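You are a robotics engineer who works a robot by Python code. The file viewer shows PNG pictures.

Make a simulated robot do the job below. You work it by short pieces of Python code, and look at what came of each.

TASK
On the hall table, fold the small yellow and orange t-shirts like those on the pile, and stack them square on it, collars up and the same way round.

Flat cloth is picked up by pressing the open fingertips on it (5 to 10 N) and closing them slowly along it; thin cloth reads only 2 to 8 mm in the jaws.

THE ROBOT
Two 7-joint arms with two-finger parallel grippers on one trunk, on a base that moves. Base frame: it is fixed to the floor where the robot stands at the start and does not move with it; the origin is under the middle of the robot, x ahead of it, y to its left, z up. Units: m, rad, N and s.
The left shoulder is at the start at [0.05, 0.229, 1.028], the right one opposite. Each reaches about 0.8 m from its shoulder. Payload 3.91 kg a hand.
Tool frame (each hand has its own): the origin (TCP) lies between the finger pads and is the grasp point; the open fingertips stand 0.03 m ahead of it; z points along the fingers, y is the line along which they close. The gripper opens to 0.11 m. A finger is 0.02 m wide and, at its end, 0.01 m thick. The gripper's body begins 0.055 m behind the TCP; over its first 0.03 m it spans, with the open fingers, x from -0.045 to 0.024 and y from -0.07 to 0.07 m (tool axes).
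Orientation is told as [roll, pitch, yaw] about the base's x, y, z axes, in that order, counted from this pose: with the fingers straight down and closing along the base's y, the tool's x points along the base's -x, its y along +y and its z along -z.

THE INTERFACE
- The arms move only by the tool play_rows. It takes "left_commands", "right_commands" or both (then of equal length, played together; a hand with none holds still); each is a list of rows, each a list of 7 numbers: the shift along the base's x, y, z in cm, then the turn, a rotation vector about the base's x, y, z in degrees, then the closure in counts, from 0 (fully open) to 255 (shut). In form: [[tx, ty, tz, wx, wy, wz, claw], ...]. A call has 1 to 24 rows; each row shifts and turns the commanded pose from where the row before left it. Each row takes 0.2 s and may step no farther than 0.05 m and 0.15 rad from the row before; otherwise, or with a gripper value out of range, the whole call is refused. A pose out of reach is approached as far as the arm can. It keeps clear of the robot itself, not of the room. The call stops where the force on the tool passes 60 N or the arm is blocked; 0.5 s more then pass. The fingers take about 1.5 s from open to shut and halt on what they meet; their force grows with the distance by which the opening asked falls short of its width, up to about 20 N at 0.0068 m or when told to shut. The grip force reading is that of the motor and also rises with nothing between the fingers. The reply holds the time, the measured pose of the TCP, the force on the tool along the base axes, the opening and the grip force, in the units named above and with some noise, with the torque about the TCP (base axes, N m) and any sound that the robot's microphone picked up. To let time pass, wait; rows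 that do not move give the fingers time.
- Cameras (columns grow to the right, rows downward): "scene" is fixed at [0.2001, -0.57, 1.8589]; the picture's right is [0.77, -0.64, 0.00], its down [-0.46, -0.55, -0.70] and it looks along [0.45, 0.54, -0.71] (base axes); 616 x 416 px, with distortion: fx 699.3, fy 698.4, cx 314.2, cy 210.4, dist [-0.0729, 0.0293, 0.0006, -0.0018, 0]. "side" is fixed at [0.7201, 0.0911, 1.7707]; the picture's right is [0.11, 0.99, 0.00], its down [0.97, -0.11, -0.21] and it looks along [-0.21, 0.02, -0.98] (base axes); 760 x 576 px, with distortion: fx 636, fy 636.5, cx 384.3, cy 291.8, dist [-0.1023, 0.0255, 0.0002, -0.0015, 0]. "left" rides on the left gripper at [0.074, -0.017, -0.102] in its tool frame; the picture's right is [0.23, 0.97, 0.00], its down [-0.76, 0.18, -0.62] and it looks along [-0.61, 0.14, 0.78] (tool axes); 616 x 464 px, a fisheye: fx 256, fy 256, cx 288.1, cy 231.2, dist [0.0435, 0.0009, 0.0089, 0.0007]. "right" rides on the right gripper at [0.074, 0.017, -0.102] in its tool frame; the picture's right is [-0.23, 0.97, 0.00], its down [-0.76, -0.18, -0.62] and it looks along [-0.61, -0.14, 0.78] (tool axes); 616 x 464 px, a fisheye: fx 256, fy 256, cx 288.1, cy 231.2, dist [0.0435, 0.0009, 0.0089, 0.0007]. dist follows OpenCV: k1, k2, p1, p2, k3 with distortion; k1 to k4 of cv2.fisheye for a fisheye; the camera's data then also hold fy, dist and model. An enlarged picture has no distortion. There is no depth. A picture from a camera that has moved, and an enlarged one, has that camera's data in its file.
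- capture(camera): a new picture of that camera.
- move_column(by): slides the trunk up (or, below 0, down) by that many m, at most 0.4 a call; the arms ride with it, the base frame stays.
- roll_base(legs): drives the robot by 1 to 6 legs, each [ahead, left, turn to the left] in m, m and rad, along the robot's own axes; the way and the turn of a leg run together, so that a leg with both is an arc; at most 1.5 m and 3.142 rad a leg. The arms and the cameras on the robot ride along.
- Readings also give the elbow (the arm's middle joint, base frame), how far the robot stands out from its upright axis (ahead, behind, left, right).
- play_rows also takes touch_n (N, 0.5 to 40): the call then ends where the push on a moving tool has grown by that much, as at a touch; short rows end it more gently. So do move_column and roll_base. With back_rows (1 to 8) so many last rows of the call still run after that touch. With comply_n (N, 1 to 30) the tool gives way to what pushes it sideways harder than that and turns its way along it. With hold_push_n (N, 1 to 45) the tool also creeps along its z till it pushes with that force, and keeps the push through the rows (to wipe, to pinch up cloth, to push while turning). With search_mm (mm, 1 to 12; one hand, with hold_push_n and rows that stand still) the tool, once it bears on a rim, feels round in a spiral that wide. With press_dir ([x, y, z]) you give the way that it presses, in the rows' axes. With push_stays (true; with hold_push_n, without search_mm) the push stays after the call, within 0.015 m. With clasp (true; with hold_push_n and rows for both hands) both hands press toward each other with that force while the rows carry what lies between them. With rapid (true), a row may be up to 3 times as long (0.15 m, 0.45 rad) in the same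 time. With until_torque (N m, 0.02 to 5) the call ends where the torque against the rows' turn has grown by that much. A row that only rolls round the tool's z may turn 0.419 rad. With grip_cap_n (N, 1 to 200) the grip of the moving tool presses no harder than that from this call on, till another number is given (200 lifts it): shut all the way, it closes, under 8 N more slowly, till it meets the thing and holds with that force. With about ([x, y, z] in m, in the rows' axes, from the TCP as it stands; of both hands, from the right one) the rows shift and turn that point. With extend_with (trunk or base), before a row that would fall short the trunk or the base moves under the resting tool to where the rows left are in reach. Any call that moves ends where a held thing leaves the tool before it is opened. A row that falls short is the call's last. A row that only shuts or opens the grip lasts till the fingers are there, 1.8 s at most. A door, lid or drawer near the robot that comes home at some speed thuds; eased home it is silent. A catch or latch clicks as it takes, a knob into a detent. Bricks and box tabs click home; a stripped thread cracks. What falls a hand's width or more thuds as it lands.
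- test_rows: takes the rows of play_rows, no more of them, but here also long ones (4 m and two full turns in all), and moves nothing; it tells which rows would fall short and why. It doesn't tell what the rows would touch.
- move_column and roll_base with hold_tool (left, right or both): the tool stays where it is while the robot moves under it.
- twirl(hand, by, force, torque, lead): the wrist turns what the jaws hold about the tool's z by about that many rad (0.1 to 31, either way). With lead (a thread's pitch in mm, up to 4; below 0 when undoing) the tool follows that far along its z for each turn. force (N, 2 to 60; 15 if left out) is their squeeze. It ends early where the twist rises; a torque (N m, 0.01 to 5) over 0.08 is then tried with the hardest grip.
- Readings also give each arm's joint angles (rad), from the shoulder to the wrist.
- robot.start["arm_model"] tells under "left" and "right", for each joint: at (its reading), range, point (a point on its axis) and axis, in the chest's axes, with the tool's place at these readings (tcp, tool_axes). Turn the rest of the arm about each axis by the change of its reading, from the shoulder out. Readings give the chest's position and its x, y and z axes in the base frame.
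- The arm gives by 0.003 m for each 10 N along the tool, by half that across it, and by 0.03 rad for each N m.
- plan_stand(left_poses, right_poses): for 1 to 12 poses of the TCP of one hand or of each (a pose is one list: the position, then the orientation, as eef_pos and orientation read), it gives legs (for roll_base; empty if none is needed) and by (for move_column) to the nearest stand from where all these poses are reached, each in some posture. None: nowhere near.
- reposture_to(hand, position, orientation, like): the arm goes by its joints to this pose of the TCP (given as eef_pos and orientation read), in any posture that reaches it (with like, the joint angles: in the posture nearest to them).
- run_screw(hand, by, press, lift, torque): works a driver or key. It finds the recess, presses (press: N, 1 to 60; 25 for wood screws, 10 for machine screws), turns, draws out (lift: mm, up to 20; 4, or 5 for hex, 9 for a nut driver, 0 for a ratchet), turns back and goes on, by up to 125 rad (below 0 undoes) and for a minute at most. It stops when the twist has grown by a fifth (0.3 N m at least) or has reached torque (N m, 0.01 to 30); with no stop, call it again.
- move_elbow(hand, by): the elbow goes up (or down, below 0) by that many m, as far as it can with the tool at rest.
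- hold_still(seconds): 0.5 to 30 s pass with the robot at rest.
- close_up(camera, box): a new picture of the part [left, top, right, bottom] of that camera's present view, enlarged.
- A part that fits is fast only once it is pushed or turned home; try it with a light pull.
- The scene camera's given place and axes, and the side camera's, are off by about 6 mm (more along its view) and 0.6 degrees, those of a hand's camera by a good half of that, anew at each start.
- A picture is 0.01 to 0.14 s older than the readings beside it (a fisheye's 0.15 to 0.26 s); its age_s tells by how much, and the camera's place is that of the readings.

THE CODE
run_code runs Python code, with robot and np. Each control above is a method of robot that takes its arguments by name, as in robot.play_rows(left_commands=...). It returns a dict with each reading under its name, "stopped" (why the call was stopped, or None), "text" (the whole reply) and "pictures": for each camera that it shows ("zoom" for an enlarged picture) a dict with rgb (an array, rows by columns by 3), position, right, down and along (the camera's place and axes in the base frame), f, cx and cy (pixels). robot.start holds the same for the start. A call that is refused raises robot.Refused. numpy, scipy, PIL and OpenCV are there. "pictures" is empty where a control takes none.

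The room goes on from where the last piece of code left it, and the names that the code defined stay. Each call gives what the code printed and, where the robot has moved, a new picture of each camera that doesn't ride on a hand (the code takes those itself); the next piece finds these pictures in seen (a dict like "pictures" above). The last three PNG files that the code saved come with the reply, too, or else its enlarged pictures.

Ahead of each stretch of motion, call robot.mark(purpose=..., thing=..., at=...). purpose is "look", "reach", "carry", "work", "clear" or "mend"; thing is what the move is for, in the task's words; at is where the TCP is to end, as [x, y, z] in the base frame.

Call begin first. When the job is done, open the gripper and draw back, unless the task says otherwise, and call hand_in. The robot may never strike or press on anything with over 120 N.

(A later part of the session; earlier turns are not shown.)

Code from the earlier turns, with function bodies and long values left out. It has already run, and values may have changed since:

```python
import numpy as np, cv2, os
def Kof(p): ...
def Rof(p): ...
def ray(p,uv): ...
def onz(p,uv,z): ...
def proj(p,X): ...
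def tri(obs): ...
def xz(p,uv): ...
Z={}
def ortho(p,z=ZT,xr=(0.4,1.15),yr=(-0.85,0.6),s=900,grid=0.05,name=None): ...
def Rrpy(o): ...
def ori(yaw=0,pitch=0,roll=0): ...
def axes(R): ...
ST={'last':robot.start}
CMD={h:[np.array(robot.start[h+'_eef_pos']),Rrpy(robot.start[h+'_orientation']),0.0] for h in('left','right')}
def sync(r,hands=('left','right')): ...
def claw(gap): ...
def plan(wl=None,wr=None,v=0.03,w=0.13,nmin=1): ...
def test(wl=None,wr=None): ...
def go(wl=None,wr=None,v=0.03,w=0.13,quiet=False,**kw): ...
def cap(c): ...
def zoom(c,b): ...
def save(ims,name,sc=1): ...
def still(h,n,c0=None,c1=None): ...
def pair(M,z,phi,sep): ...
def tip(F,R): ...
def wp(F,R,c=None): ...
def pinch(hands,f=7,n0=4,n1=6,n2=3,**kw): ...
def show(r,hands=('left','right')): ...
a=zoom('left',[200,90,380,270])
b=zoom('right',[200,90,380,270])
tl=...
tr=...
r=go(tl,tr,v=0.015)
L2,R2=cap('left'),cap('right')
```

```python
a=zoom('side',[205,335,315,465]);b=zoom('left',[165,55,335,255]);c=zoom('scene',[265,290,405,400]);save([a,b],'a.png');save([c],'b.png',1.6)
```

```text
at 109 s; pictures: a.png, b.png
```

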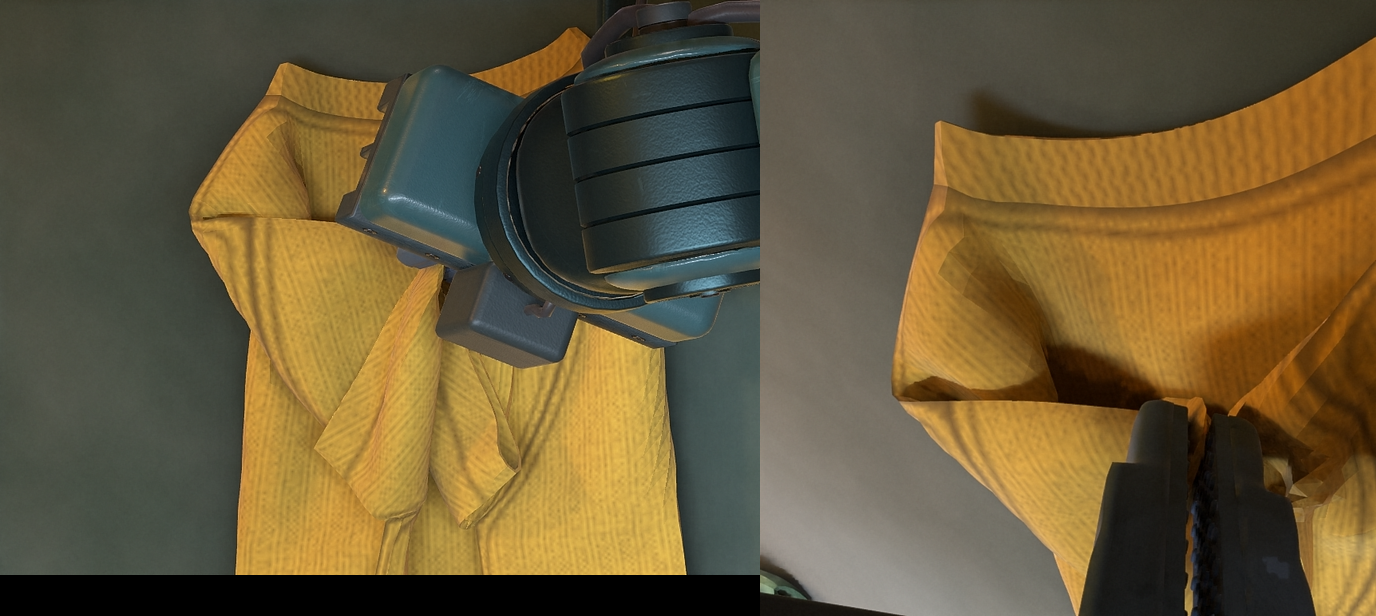

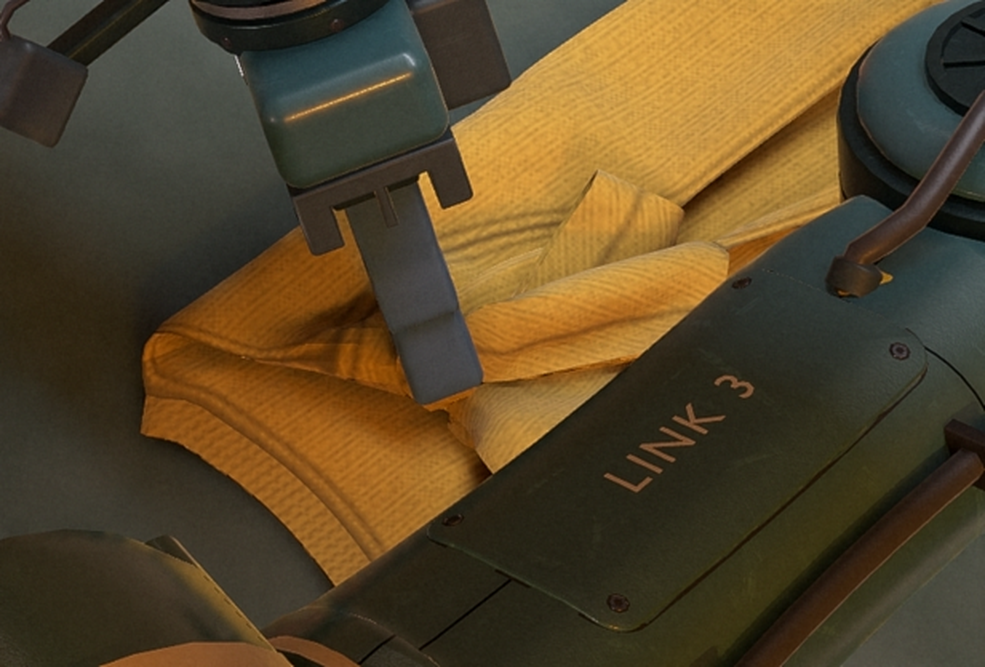

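```python
print('kink',tri([(a,(192,220)),(b,(133,400))]))
print('collar tip',tri([(a,(283,64)),(b,(178,121))]))
print('neck pt',tri([(a,(267,96)),(b,(174,186))]))
print('edge',tri([(a,(250,329)),(b,(293,553))]))
print('collar tip L',tri([(a,(575,28)),(c,(141/1.6,433/1.6))]))
print('armpit',tri([(a,(418,512)),(c,(720/1.6,243/1.6))]))
print('armpit L',tri([(a,(470,527)),(c,(683/1.6,208/1.6))]))
```

```text
kink (array([ 0.6308273 , -0.14749218,  0.83857532]), [0.0029, 0.0029])
collar tip (array([ 0.57785622, -0.11815134,  0.8163317 ]), [0.0035, 0.0035])
neck pt (array([ 0.58873314, -0.12407088,  0.818667  ]), [0.0034, 0.0034])
edge (array([ 0.67537612, -0.12504744,  0.83521502]), [0.0061, 0.0061])
collar tip L (array([ 0.57545462, -0.01651872,  0.79726669]), [0.0022, 0.0022])
armpit (array([ 0.73800404, -0.08263977,  0.81702766]), [0.0015, 0.0015])
armpit L (array([ 0.74298253, -0.06505765,  0.811519  ]), [0.001, 0.001])
at 109 s; pictures: none, as the robot has not moved
```

```python
def arc(y0,rad,z0,angs,sgn):  # sgn: side on which the flap starts
    return [(y0+sgn*rad*np.cos(np.radians(a)),z0+rad*np.sin(np.radians(a))) for a in angs]
robot.mark(purpose='mend',thing='yellow t-shirt',at=[0.644,-0.258,0.85])
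angs=[140,110,80,50,25,10]
A=arc(-0.161,0.097,0.805,angs,-1);B=arc(-0.163,0.040,0.807,angs,-1)
tl=[wp([0.645,y,z],ori(30-a/3,0,-a/7)) for (y,z),a in zip(A,angs)]
tr=[wp([0.932,y,z],ori(-180,18,-a/12)) for (y,z),a in zip(B,angs)]
r=go(tl,tr,v=0.02)
L2=cap('left');save([zoom('side',[140,330,340,500]),zoom('left',[215,130,500,330])],'a.png')
save([ortho(L2,z=0.81,xr=(0.55,0.80),yr=(-0.32,-0.0),s=2000)],'b.png')
```

```text
t 112.7 stopped None base [0.2929, -0.0743, -0.002] chest z 1.1681
  left tips [0.6446, -0.2558, 0.8212] [-1.0, 1.0, 26.0] F [0.3, 0.4, 0.2] gap 0.0041 g 19.8 elb [0.62, 0.03, 1.15] q [1.5, -0.4, -2.0, 1.2, -1.5, 1.2, -1.1]
  right tips [0.9323, -0.2035, 0.8144] [1.0, 18.0, -180.0] F [-0.8, 0.0, -0.1] gap 0.0029 g 20.3 elb [0.64, -0.37, 1.11] q [1.4, 0.3, -1.8, 1.0, -1.8, 1.1, 0.8]
at 113 s; pictures: scene, side, a.png, b.png
```

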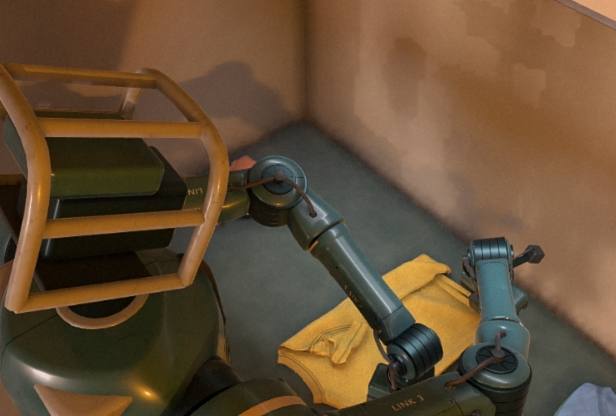

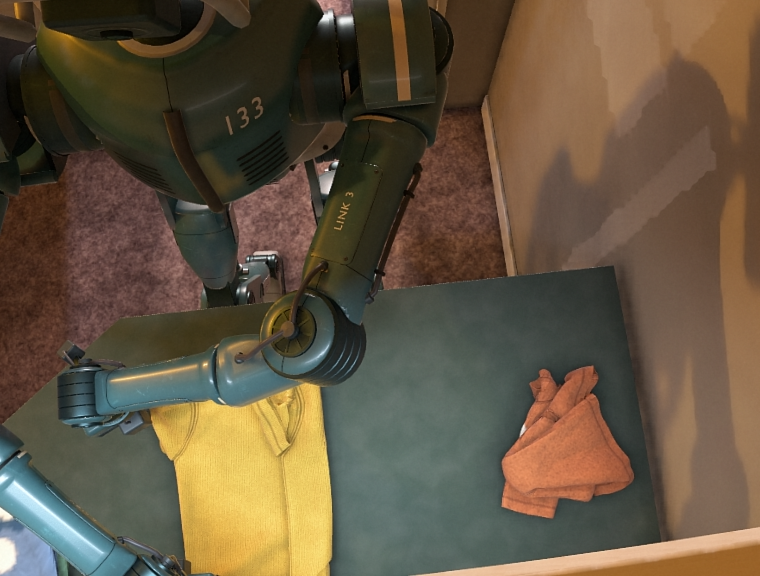

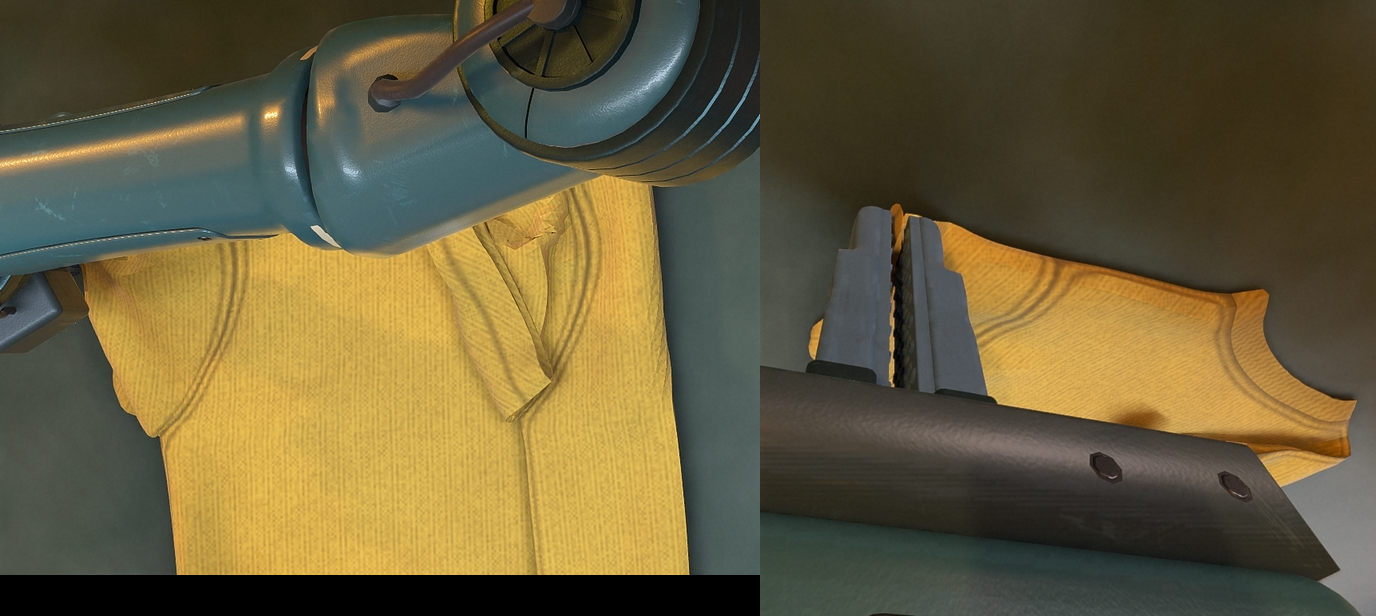

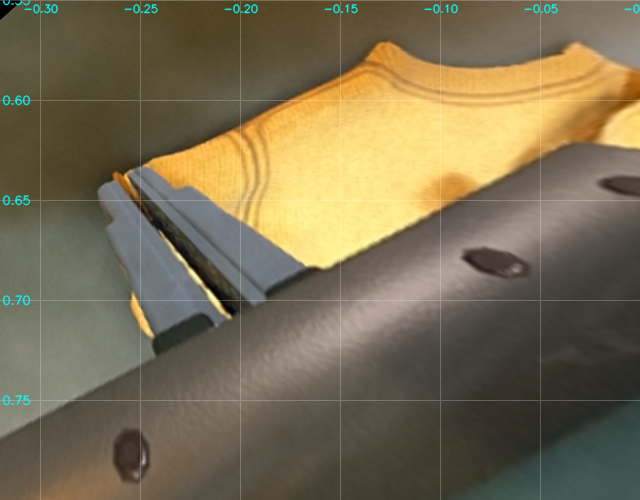

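```python
robot.mark(purpose='work',thing='yellow t-shirt',at=[0.645,-0.06,0.85])
angs=[30,50,70,90,110,130,150,166]
rad=[0.096,0.097,0.097,0.097,0.096,0.095,0.093,0.092]
tl=[wp([0.645,-0.164-q*np.cos(np.radians(a)),0.804+q*np.sin(np.radians(a))],ori(30-a/3,0,-a/5.5)) for q,a in zip(rad,angs)]
tr=[wp([0.932,-0.164-0.041*np.cos(np.radians(a)),0.804+0.041*np.sin(np.radians(a))],ori(-180,18,-a/11)) for a in angs]
r=go(tl,tr,v=0.018)
save([zoom('side',[205,335,335,500]),zoom('left',[150,40,440,300])],'a.png')
ortho(cap('side'),z=0.807,xr=(0.5,0.95),yr=(-0.3,0.1),s=1400,name='b.png');
```

```text
t 116.3 stopped None base [0.2929, -0.0743, -0.002] chest z 1.1676
  left tips [0.6451, -0.075, 0.8256] [-27.0, -12.0, -23.0] F [0.4, 0.3, 0.6] gap 0.0041 g 19.8 elb [0.61, 0.31, 1.14] q [1.5, 0.6, -2.0, 2.0, -1.8, 0.6, -2.1]
  right tips [0.9325, -0.1248, 0.8153] [16.0, 17.0, -175.0] F [-0.7, -0.4, 0.9] gap 0.0027 g 19.9 elb [0.64, -0.25, 1.11] q [1.4, -0.1, -1.9, 0.6, -1.9, 1.2, 0.8]
at 116 s; pictures: scene, side, a.png, b.png
```

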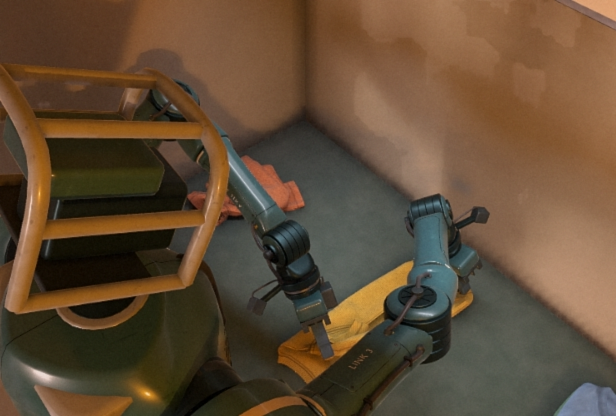

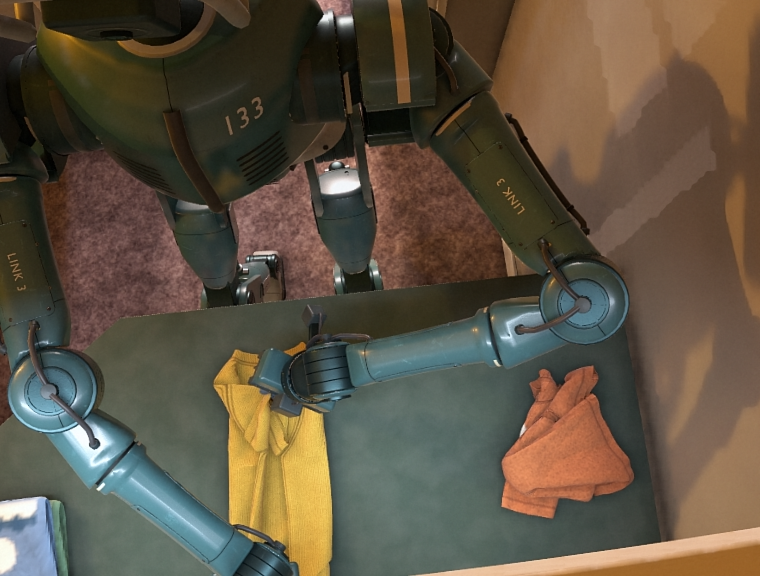

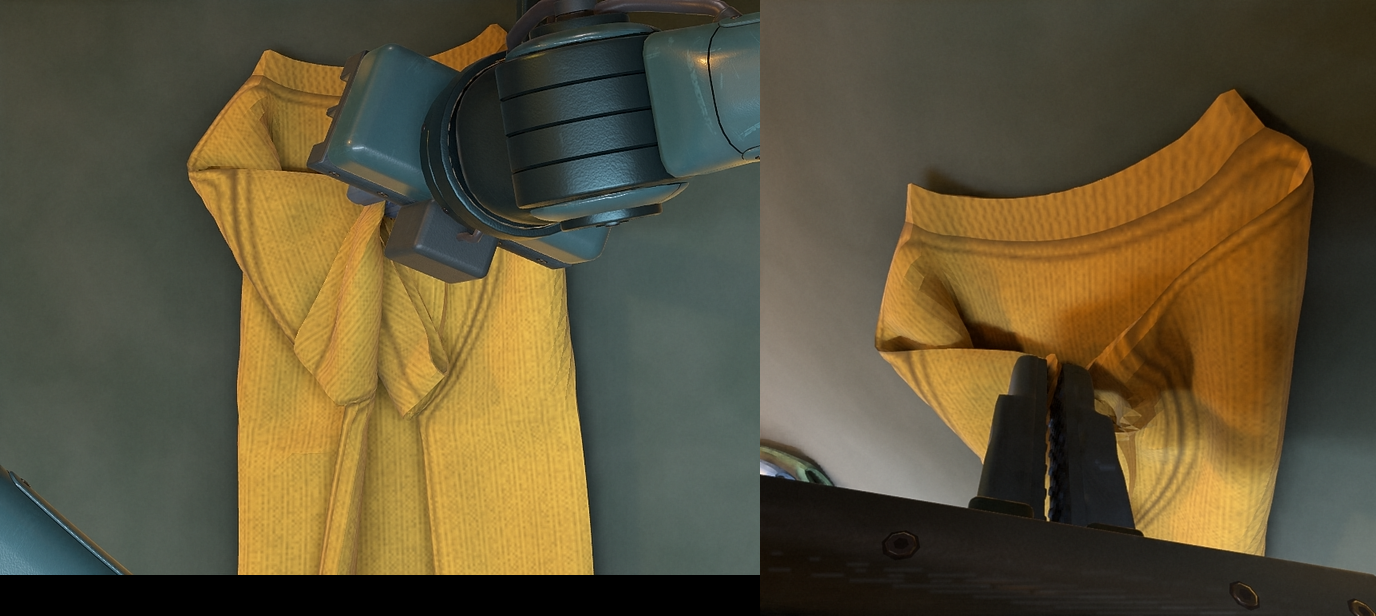

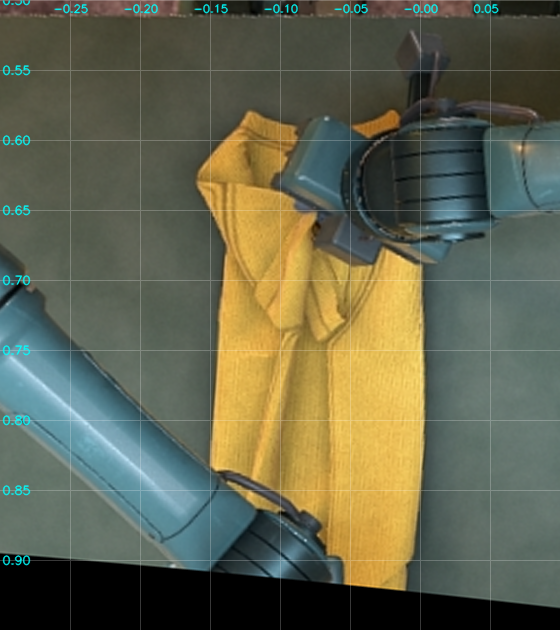

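```python
sync(ST['last'])
rl=[wp([0.643,-0.088,0.820],ori(-25,0,-30),255),(*wp([0.643,-0.087,0.824],ori(-25,0,-30),claw(.022)),4),wp([0.645,-0.06,0.87],ori(-20,0,-25),claw(.03))]
rr=[wp([0.932,-0.130,0.812],ori(-180,18,-15),255),(*wp([0.932,-0.128,0.816],ori(-180,18,-15),claw(.022)),4),wp([0.92,-0.125,0.86],ori(-175,18,-10),claw(.03))]
robot.mark(purpose='clear',thing='yellow t-shirt',at=[0.645,-0.045,0.90])
r=go(rl,rr,v=0.02,quiet=True)
r=go([wp([0.65,-0.07,0.89],ori(0,0,-10))],[wp([0.89,-0.20,0.90],ori(-100,10,0))],v=0.035)
L2,R2=cap('left'),cap('right');save([L2,R2],'a.png')
save([zoom('side',[195,335,345,576]),zoom('scene',[265,240,495,416])],'b.png')
```

```text
t 121.0 stopped None base [0.2929, -0.0743, -0.002] chest z 1.1687
  left tips [0.6496, -0.0693, 0.8895] [-10.0, -0.0, -0.0] F [-0.4, 0.5, 0.2] gap 0.0299 g 0.1 elb [0.64, 0.25, 1.21] q [1.7, 0.4, -2.0, 2.0, -1.6, 1.0, -1.5]
  right tips [0.8905, -0.2006, 0.8985] [10.0, 2.0, -100.0] F [-0.3, -0.2, 0.1] gap 0.0303 g 0.0 elb [0.63, -0.4, 1.17] q [1.6, 0.4, -1.8, 1.2, -1.6, 1.3, -0.6]
at 121 s; pictures: scene, side, a.png, b.png
```

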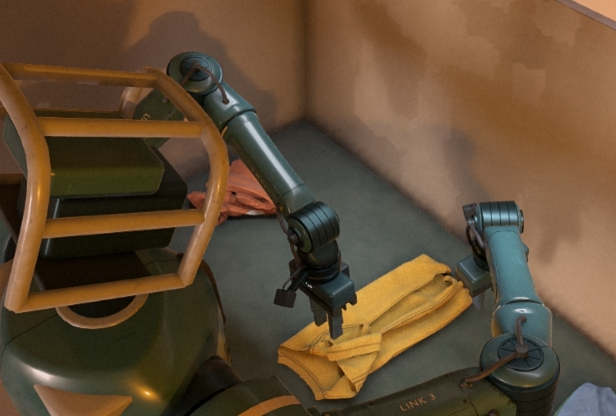

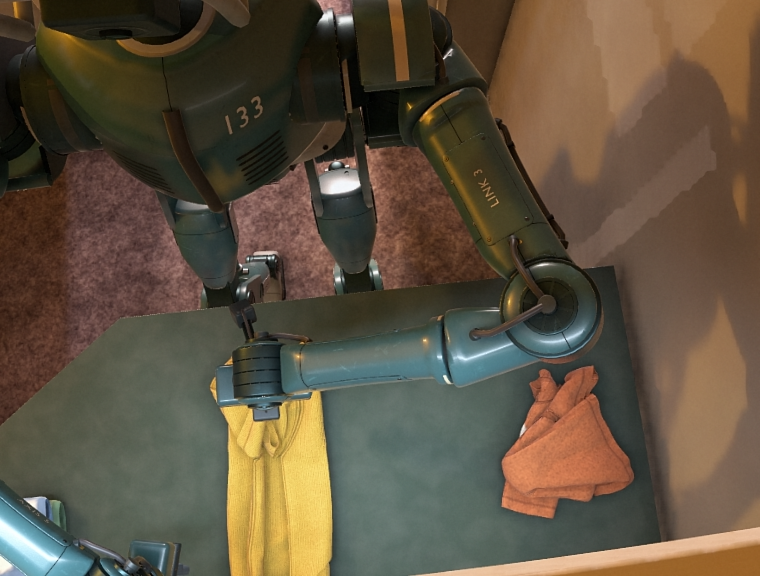

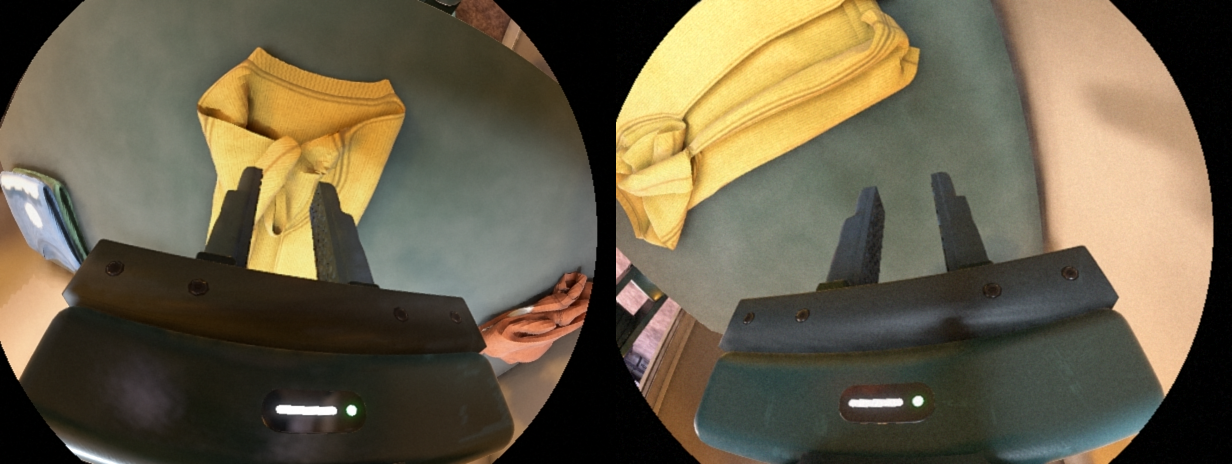

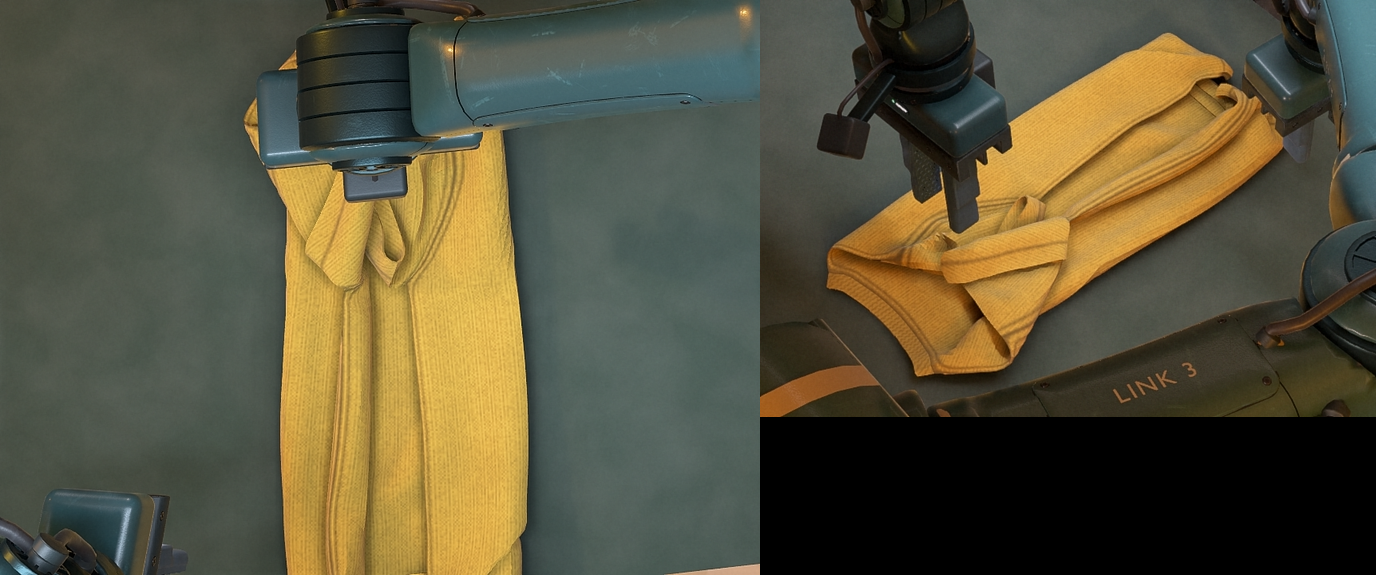

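```python
Z['a']=zoom('left',[185,35,415,240]);Z['b']=zoom('scene',[270,310,400,410]);Z['c']=zoom('right',[160,0,320,120]);Z['d']=zoom('scene',[400,245,490,320])
save([Z['a'],Z['b']],'a.png');save([Z['c'],Z['d']],'b.png')
save([ortho(L2,z=0.81,xr=(0.55,1.0),yr=(-0.2,0.04),s=1500),ortho(R2,z=0.81,xr=(0.55,1.0),yr=(-0.2,0.04),s=1500),ortho(cap('scene'),z=0.81,xr=(0.55,1.0),yr=(-0.2,0.04),s=1500)],'c.png')
```

```text
at 121 s; pictures: a.png, b.png, c.png
```

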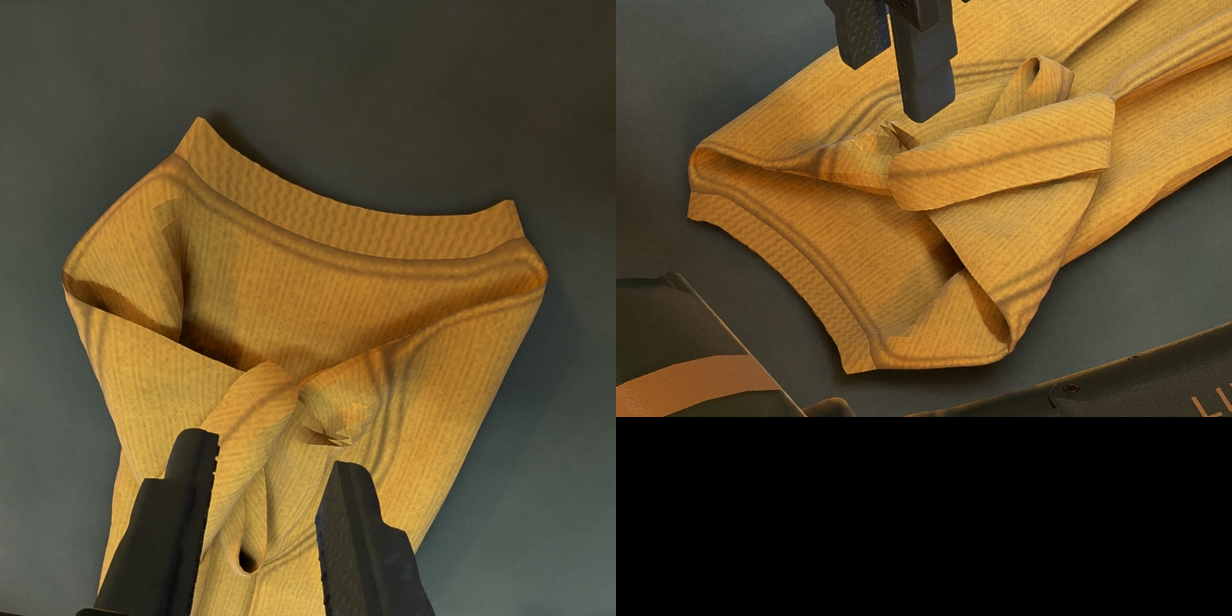

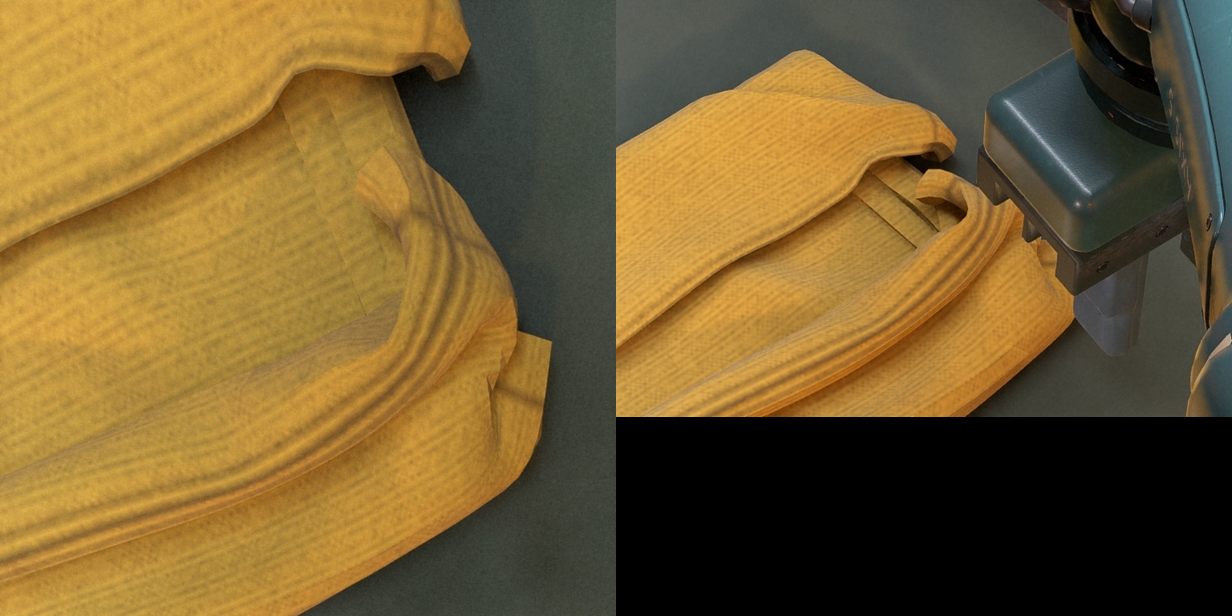

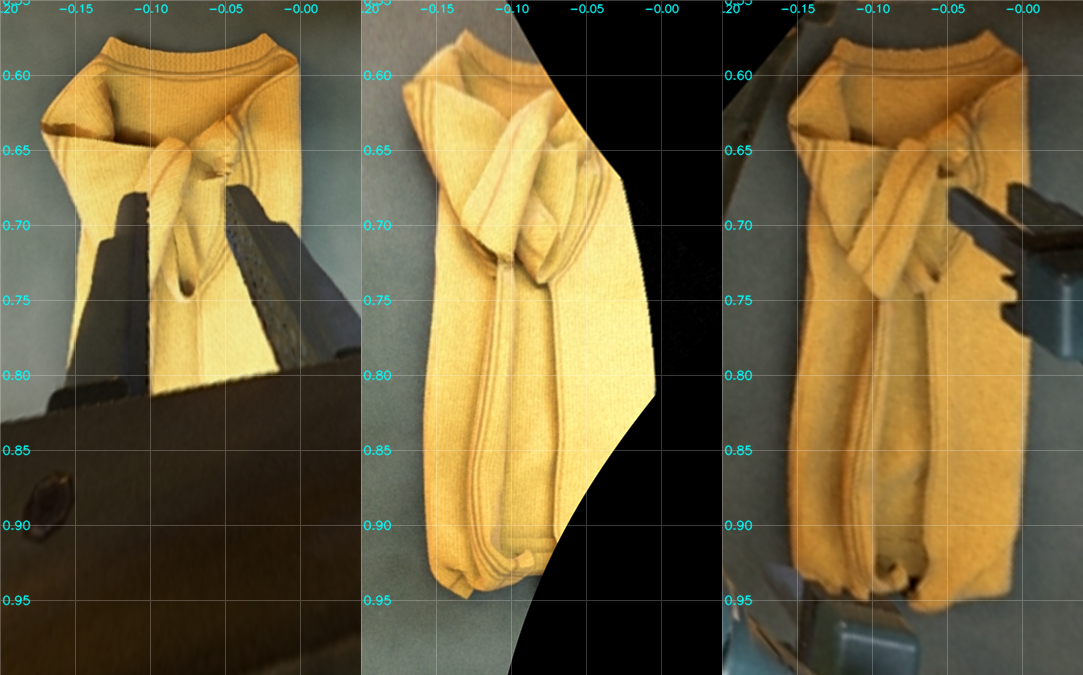

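```python
sync(ST['last'])
robot.mark(purpose='work',thing='yellow t-shirt',at=[0.644,-0.115,0.842])
r=go([wp([0.644,-0.115,0.845],ori(-28),claw(.055)),wp([0.644,-0.115,0.822],ori(-28))],None,v=0.025,quiet=True)
r=robot.play_rows(left_commands=still('left',5),hold_push_n=9);sync(r,['left']);show(r,['left'])
robot.mark(purpose='reach',thing='yellow t-shirt',at=[0.92,-0.01,0.87])
r=go([wp([0.65,-0.11,0.865],ori(-20)),wp([0.86,0.02,0.88],ori(90,8,-20),claw(.045))],None,v=0.04,w=0.145);sync(r)
print(robot.plan_stand(left_poses=[[0.96,0.0,0.835,0,0,1.57]])['text'])
for pit in (0,4,8):
  for lean in (18,24):
    print(pit,lean,end=' ')
    test([wp([0.925,-0.018,0.808],ori(90,pit,-lean)),wp([0.76,-0.018,0.95],ori(90,15,-lean)),wp([0.63,-0.018,0.835],ori(90,30,-lean)),wp([0.61,-0.01,0.87],ori(90,30,-lean))],
         [wp([0.92,-0.143,0.804],ori(-90,pit,lean)),wp([0.76,-0.143,0.95],ori(-90,15,lean)),wp([0.63,-0.143,0.835],ori(-90,30,lean)),wp([0.61,-0.15,0.87],ori(-90,30,lean))])
L2=cap('left');save([zoom('side',[195,335,345,476]),zoom('scene',[270,310,400,410])],'a.png')
```

```text
t 123.8 stopped None base [0.2929, -0.0743, -0.002] chest z 1.1688
  left tips [0.6442, -0.1151, 0.8115] [0.0, -0.0, -28.0] F [-0.4, 0.5, 4.5] gap 0.0551 g 0.1 elb [0.65, 0.15, 1.17] q [1.6, 0.0, -2.0, 1.7, -1.6, 1.1, -2.0]
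t 127.4 stopped None base [0.2929, -0.0743, -0.002] chest z 1.1693
  left tips [0.8604, 0.0202, 0.8778] [-8.0, 20.0, 90.0] F [0.0, 0.6, 0.1] gap 0.0461 g 0.2 elb [0.62, 0.29, 1.17] q [1.6, 0.5, -1.9, 1.4, -1.3, 0.9, -0.8]
legs: [[0.0, 0.0, -1.047]]
by: 0.0
0 18 right hand would fall short: row 4 (row 4: joint 4 at its end (1 is at the shoulder); short by 0.01 m and 0.0 rad; the last pose is in reach with the trunk moved by 0.05 m; with extend_with the robot looks for a place from which the rows are in reach)
0 24 left hand would fall short: row 4 (row 4: joint 4, 5 at its end (1 is at the shoulder); short by 0.008 m and 0.0 rad; the last pose is in reach with the trunk moved by 0.05 m; with extend_with the robot looks for a place from which the rows are in reach)
right hand would fall short: row 4 (row 4: joint 4, 5 at its end (1 is at the shoulder); short by 0.014 m and 0.0 rad; the last pose is in reach with the trunk moved by 0.05 m; with extend_with the robot looks for a place from which the rows are in reach)
4 18 right hand would fall short: row 4 (row 4: joint 4 at its end (1 is at the shoulder); short by 0.01 m and 0.0 rad; the last pose is in reach with the trunk moved by 0.05 m; with extend_with the robot looks for a place from which the rows are in reach)
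4 24 left hand would fall short: row 4 (row 4: joint 4, 5 at its end (1 is at the shoulder); short by 0.008 m and 0.0 rad; the last pose is in reach with the trunk moved by 0.05 m; with extend_with the robot looks for a place from which the rows are in reach)
right hand would fall short: row 4 (row 4: joint 4, 5 at its end (1 is at the shoulder); short by 0.014 m and 0.0 rad; the last pose is in reach with the trunk moved by 0.05 m; with extend_with the robot looks for a place from which the rows are in reach)
8 18 left hand would fall short: row 4 (row 4: joint 4 at its end (1 is at the shoulder); short by 0.003 m and 0.0 rad; the last pose is in reach with the trunk moved by 0.05 m; with extend_with the robot looks for a place from which the rows are in reach)
right hand would fall short: row 4 (row 4: joint 4 at its end (1 is at the shoulder); short by 0.01 m and 0.0 rad; the last pose is in reach with the trunk moved by 0.05 m; with extend_with the robot looks for a place from which the rows are in reach)
8 24 left hand would fall short: row 4 (row 4: joint 4, 5 at its end (1 is at the shoulder); short by 0.008 m and 0.0 rad; the last pose is in reach with the trunk moved by 0.05 m; with extend_with the robot looks for a place from which the rows are in reach)
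right hand would fall short: row 4 (row 4: joint 4, 5 at its end (1 is at the shoulder); short by 0.014 m and 0.0 rad; the last pose is in reach with the trunk moved by 0.05 m; with extend_with the robot looks for a place from which the rows are in reach)
at 127 s; pictures: scene, side, a.png
```

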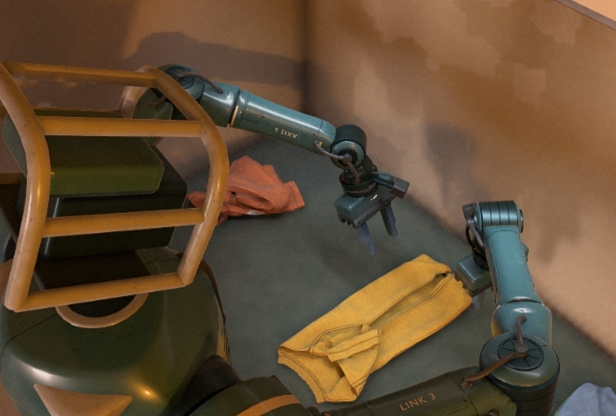

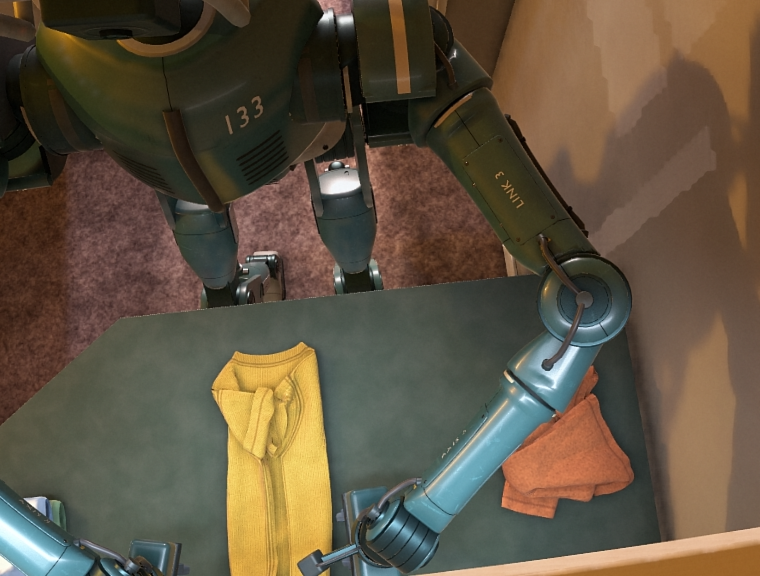

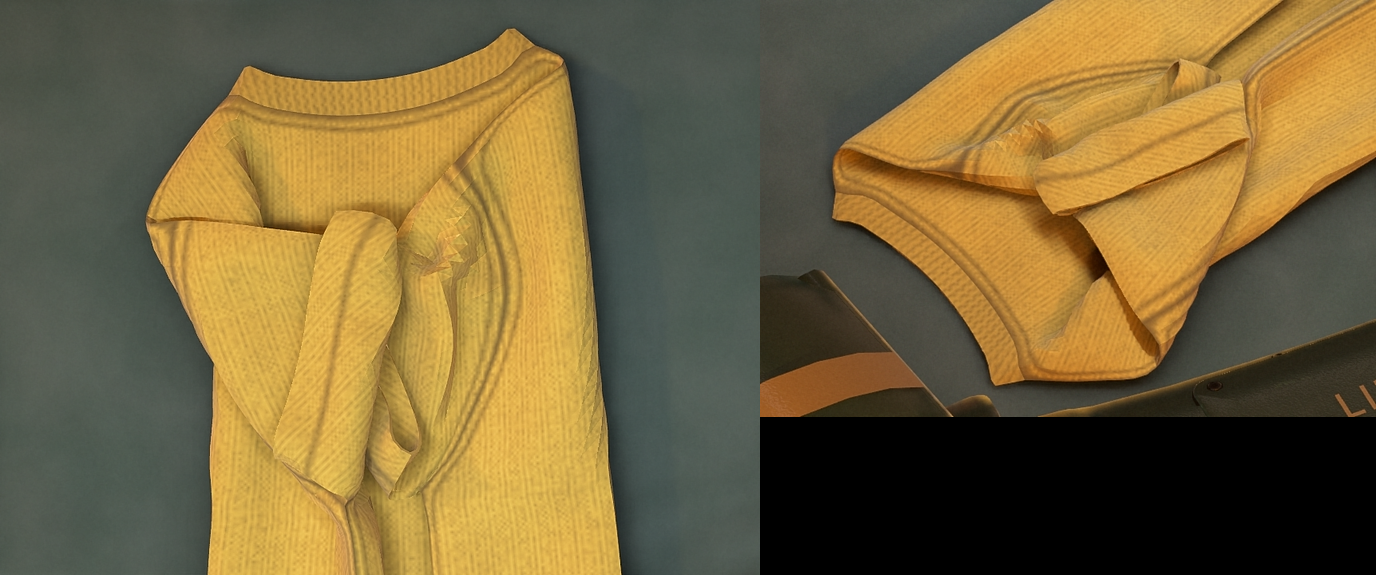

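```python
robot.mark(purpose='reach',thing='yellow t-shirt',at=[0.92,-0.01,0.835])
r=go([wp([0.918,-0.012,0.85],ori(90,3,-18),claw(.045))],[wp([0.914,-0.15,0.845],ori(-90,3,18),claw(.045))],v=0.025);sync(r)
L2,R2=cap('left'),cap('right');save([L2,R2],'a.png')
save([ortho(L2,z=0.814,xr=(0.8,1.0),yr=(-0.2,0.04),s=2200),ortho(R2,z=0.81,xr=(0.8,1.0),yr=(-0.2,0.04),s=2200)],'b.png')
```

```text
t 128.7 stopped None base [0.2929, -0.0743, -0.002] chest z 1.1692
  left tips [0.9169, -0.0125, 0.8505] [-3.0, 18.0, 90.0] F [-0.1, 0.8, 0.3] gap 0.0461 g 0.1 elb [0.65, 0.19, 1.13] q [1.5, 0.2, -1.8, 0.7, -1.2, 1.1, -1.1]
  right tips [0.9135, -0.1503, 0.8448] [3.0, 18.0, -90.0] F [0.1, -0.2, 0.1] gap 0.0452 g 0.1 elb [0.64, -0.35, 1.11] q [1.4, 0.2, -1.6, 0.8, -1.4, 1.2, -1.1]
at 129 s; pictures: scene, side, a.png, b.png
```

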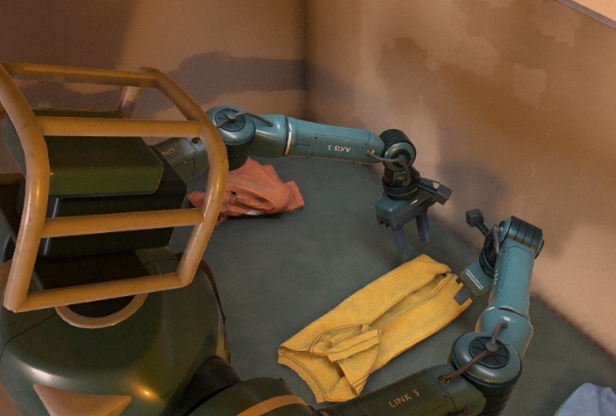

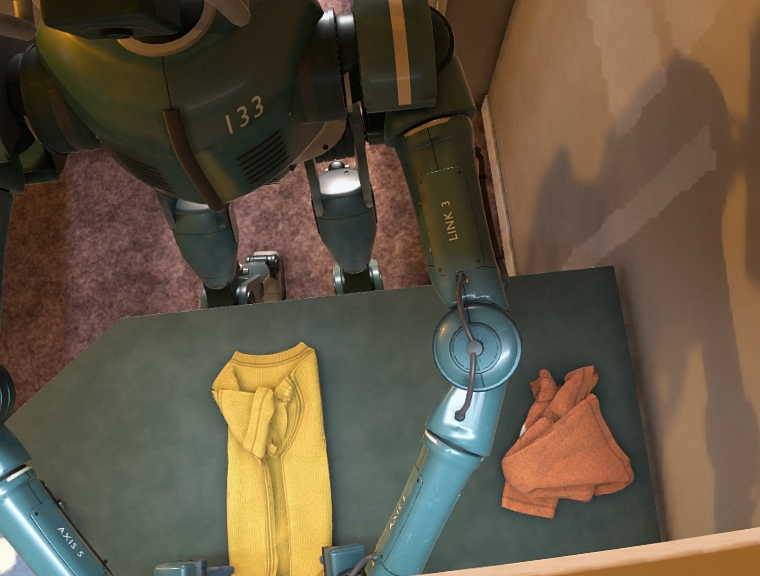

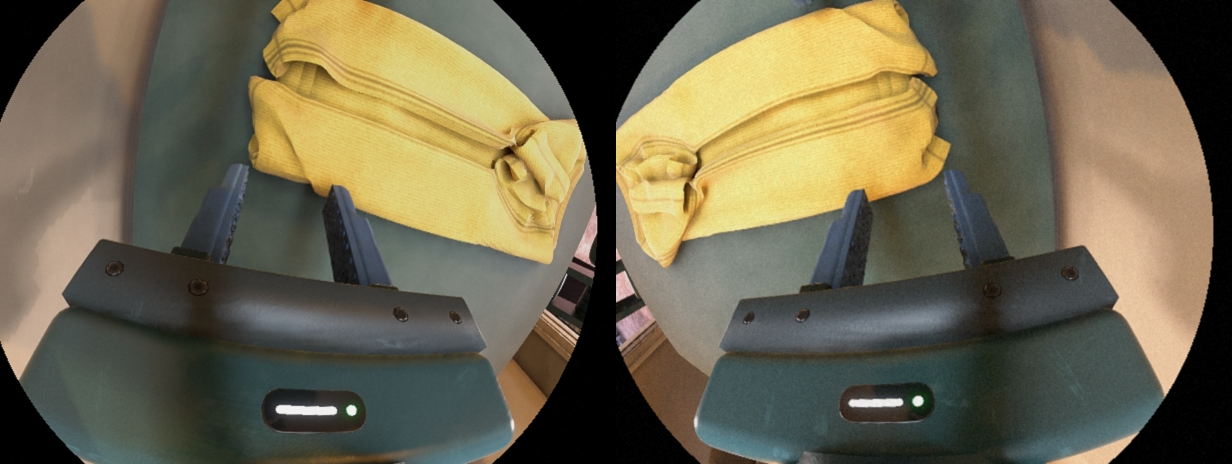

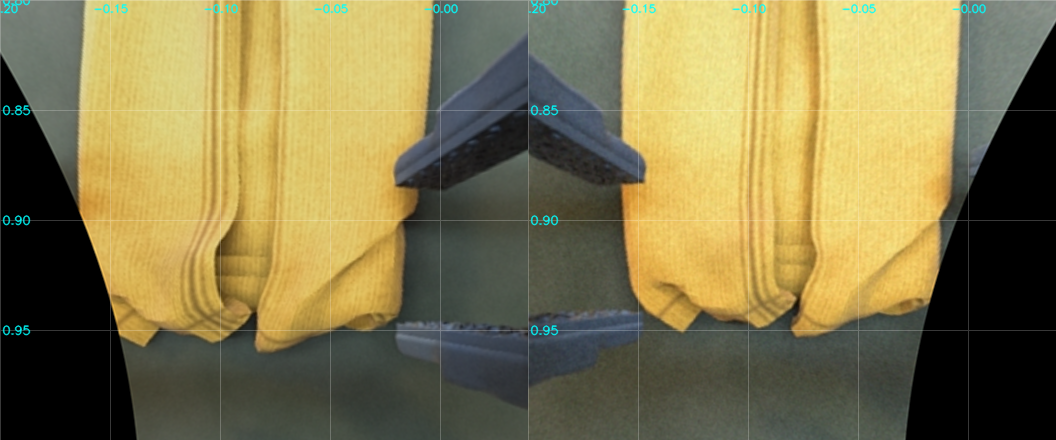

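```python
pl=[wp([0.923,-0.027,0.83],ori(90,0,-20)),wp([0.923,-0.027,0.814],ori(90,0,-20))]
pr=[wp([0.920,-0.145,0.826],ori(-90,0,20)),wp([0.920,-0.145,0.810],ori(-90,0,20))]
test(pl,pr)
r=go(pl,pr,v=0.015,quiet=True)
r=pinch(['left','right'],f=7,n0=5,n1=8,n2=3)
r=go([(None,None,255,2),wp([0.915,-0.029,0.835],ori(90,2,-20),255)],[(None,None,255,2),wp([0.912,-0.143,0.831],ori(-90,2,20),255)],v=0.015);sync(r)
a=zoom('left',[190,10,400,240]);b=zoom('right',[190,10,400,240]);save([a,b],'a.png')
```

```text
every row is in reach
t 139.7 stopped None base [0.2929, -0.0743, -0.002] chest z 1.1694
  left tips [0.9218, -0.0288, 0.8118] [-0.0, 20.0, 90.0] F [-3.7, 1.3, 8.7] gap 0.0082 g 9.0 elb [0.64, 0.1, 1.09] q [1.3, -0.1, -1.8, 0.1, -1.1, 1.2, -1.4]
  right tips [0.9192, -0.1409, 0.8035] [0.0, 20.0, -90.0] F [-2.2, -0.1, 6.0] gap 0.0065 g 7.1 elb [0.64, -0.29, 1.09] q [1.3, 0.0, -1.6, 0.4, -1.3, 1.2, -1.3]
t 141.3 stopped None base [0.2929, -0.0743, -0.002] chest z 1.1691
  left tips [0.9168, -0.0275, 0.8333] [-2.0, 20.0, 90.0] F [0.0, 0.5, 0.3] gap 0.0078 g 7.8 elb [0.65, 0.18, 1.12] q [1.4, 0.1, -1.8, 0.6, -1.2, 1.1, -1.1]
  right tips [0.9133, -0.1432, 0.8286] [2.0, 20.0, -90.0] F [-0.1, 0.1, 0.0] gap 0.0043 g 20.0 elb [0.64, -0.34, 1.1] q [1.3, 0.2, -1.6, 0.7, -1.4, 1.2, -1.2]
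at 141 s; pictures: scene, side, a.png
```

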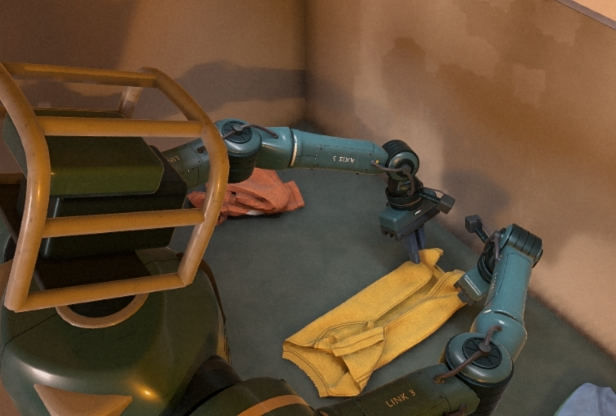

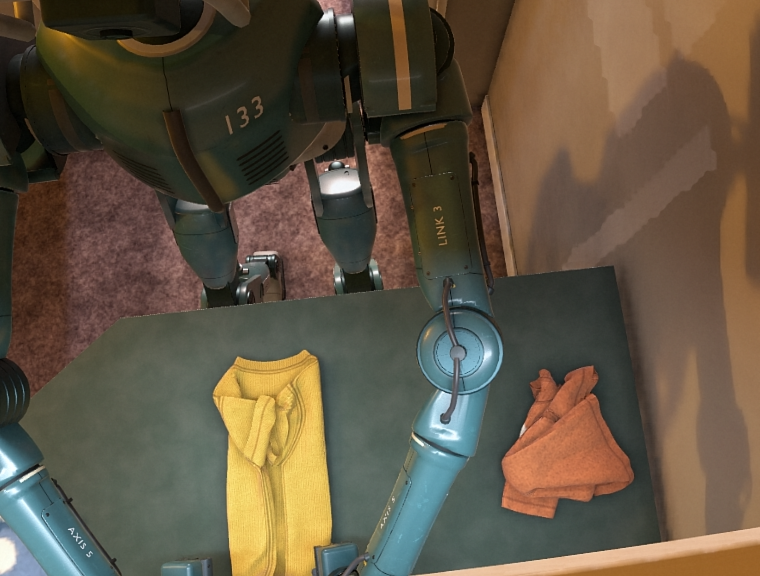

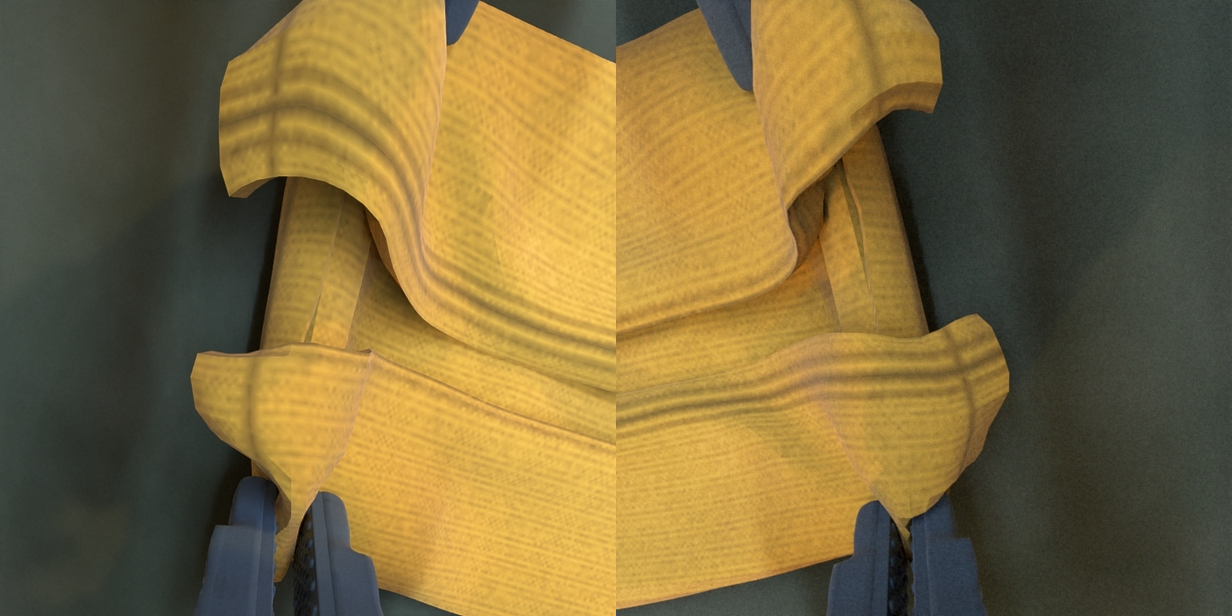

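```python
angs=[30,50,70,90,110,130,150,167];rad=[0.147,0.146,0.145,0.144,0.143,0.142,0.141,0.141]
tl=[wp([0.768+q*np.cos(np.radians(a)),-0.022,0.807+q*np.sin(np.radians(a))],ori(90,a/6.5,-20)) for q,a in zip(rad,angs)]
tr=[wp([0.766+q*np.cos(np.radians(a)),-0.143,0.803+q*np.sin(np.radians(a))],ori(-90,a/6.5,20)) for q,a in zip(rad,angs)]
rl=[(*wp([0.629,-0.022,0.840],ori(90,25,-20),claw(.026)),4),wp([0.618,-0.012,0.875],ori(90,14,-18),claw(.04))]
rr=[(*wp([0.627,-0.143,0.836],ori(-90,25,20),claw(.026)),4),wp([0.616,-0.153,0.871],ori(-90,14,18),claw(.04))]
test(tl+rl,tr+rr)
robot.mark(purpose='work',thing='yellow t-shirt',at=[0.618,-0.012,0.865])
r=go(tl,tr,v=0.02)
L2,R2=cap('left'),cap('right');save([L2,R2],'a.png')
ortho(cap('side'),z=0.82,xr=(0.5,0.9),yr=(-0.3,0.1),s=1400,name='b.png');
```

```text
every row is in reach
t 146.6 stopped None base [0.2929, -0.0743, -0.002] chest z 1.1695
  left tips [0.6298, -0.0227, 0.8383] [-25.0, 20.0, 90.0] F [0.2, -0.8, -0.4] gap 0.0077 g 6.9 elb [0.61, 0.31, 1.14] q [1.5, 0.6, -2.1, 2.4, -2.7, 1.1, 0.7]
  right tips [0.6278, -0.1434, 0.8344] [25.0, 20.0, -90.0] F [-0.1, 0.7, 0.3] gap 0.0043 g 19.7 elb [0.56, -0.5, 1.09] q [1.2, 0.8, -1.9, 2.4, -2.7, 1.2, 0.4]
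at 147 s; pictures: scene, side, a.png, b.png
```

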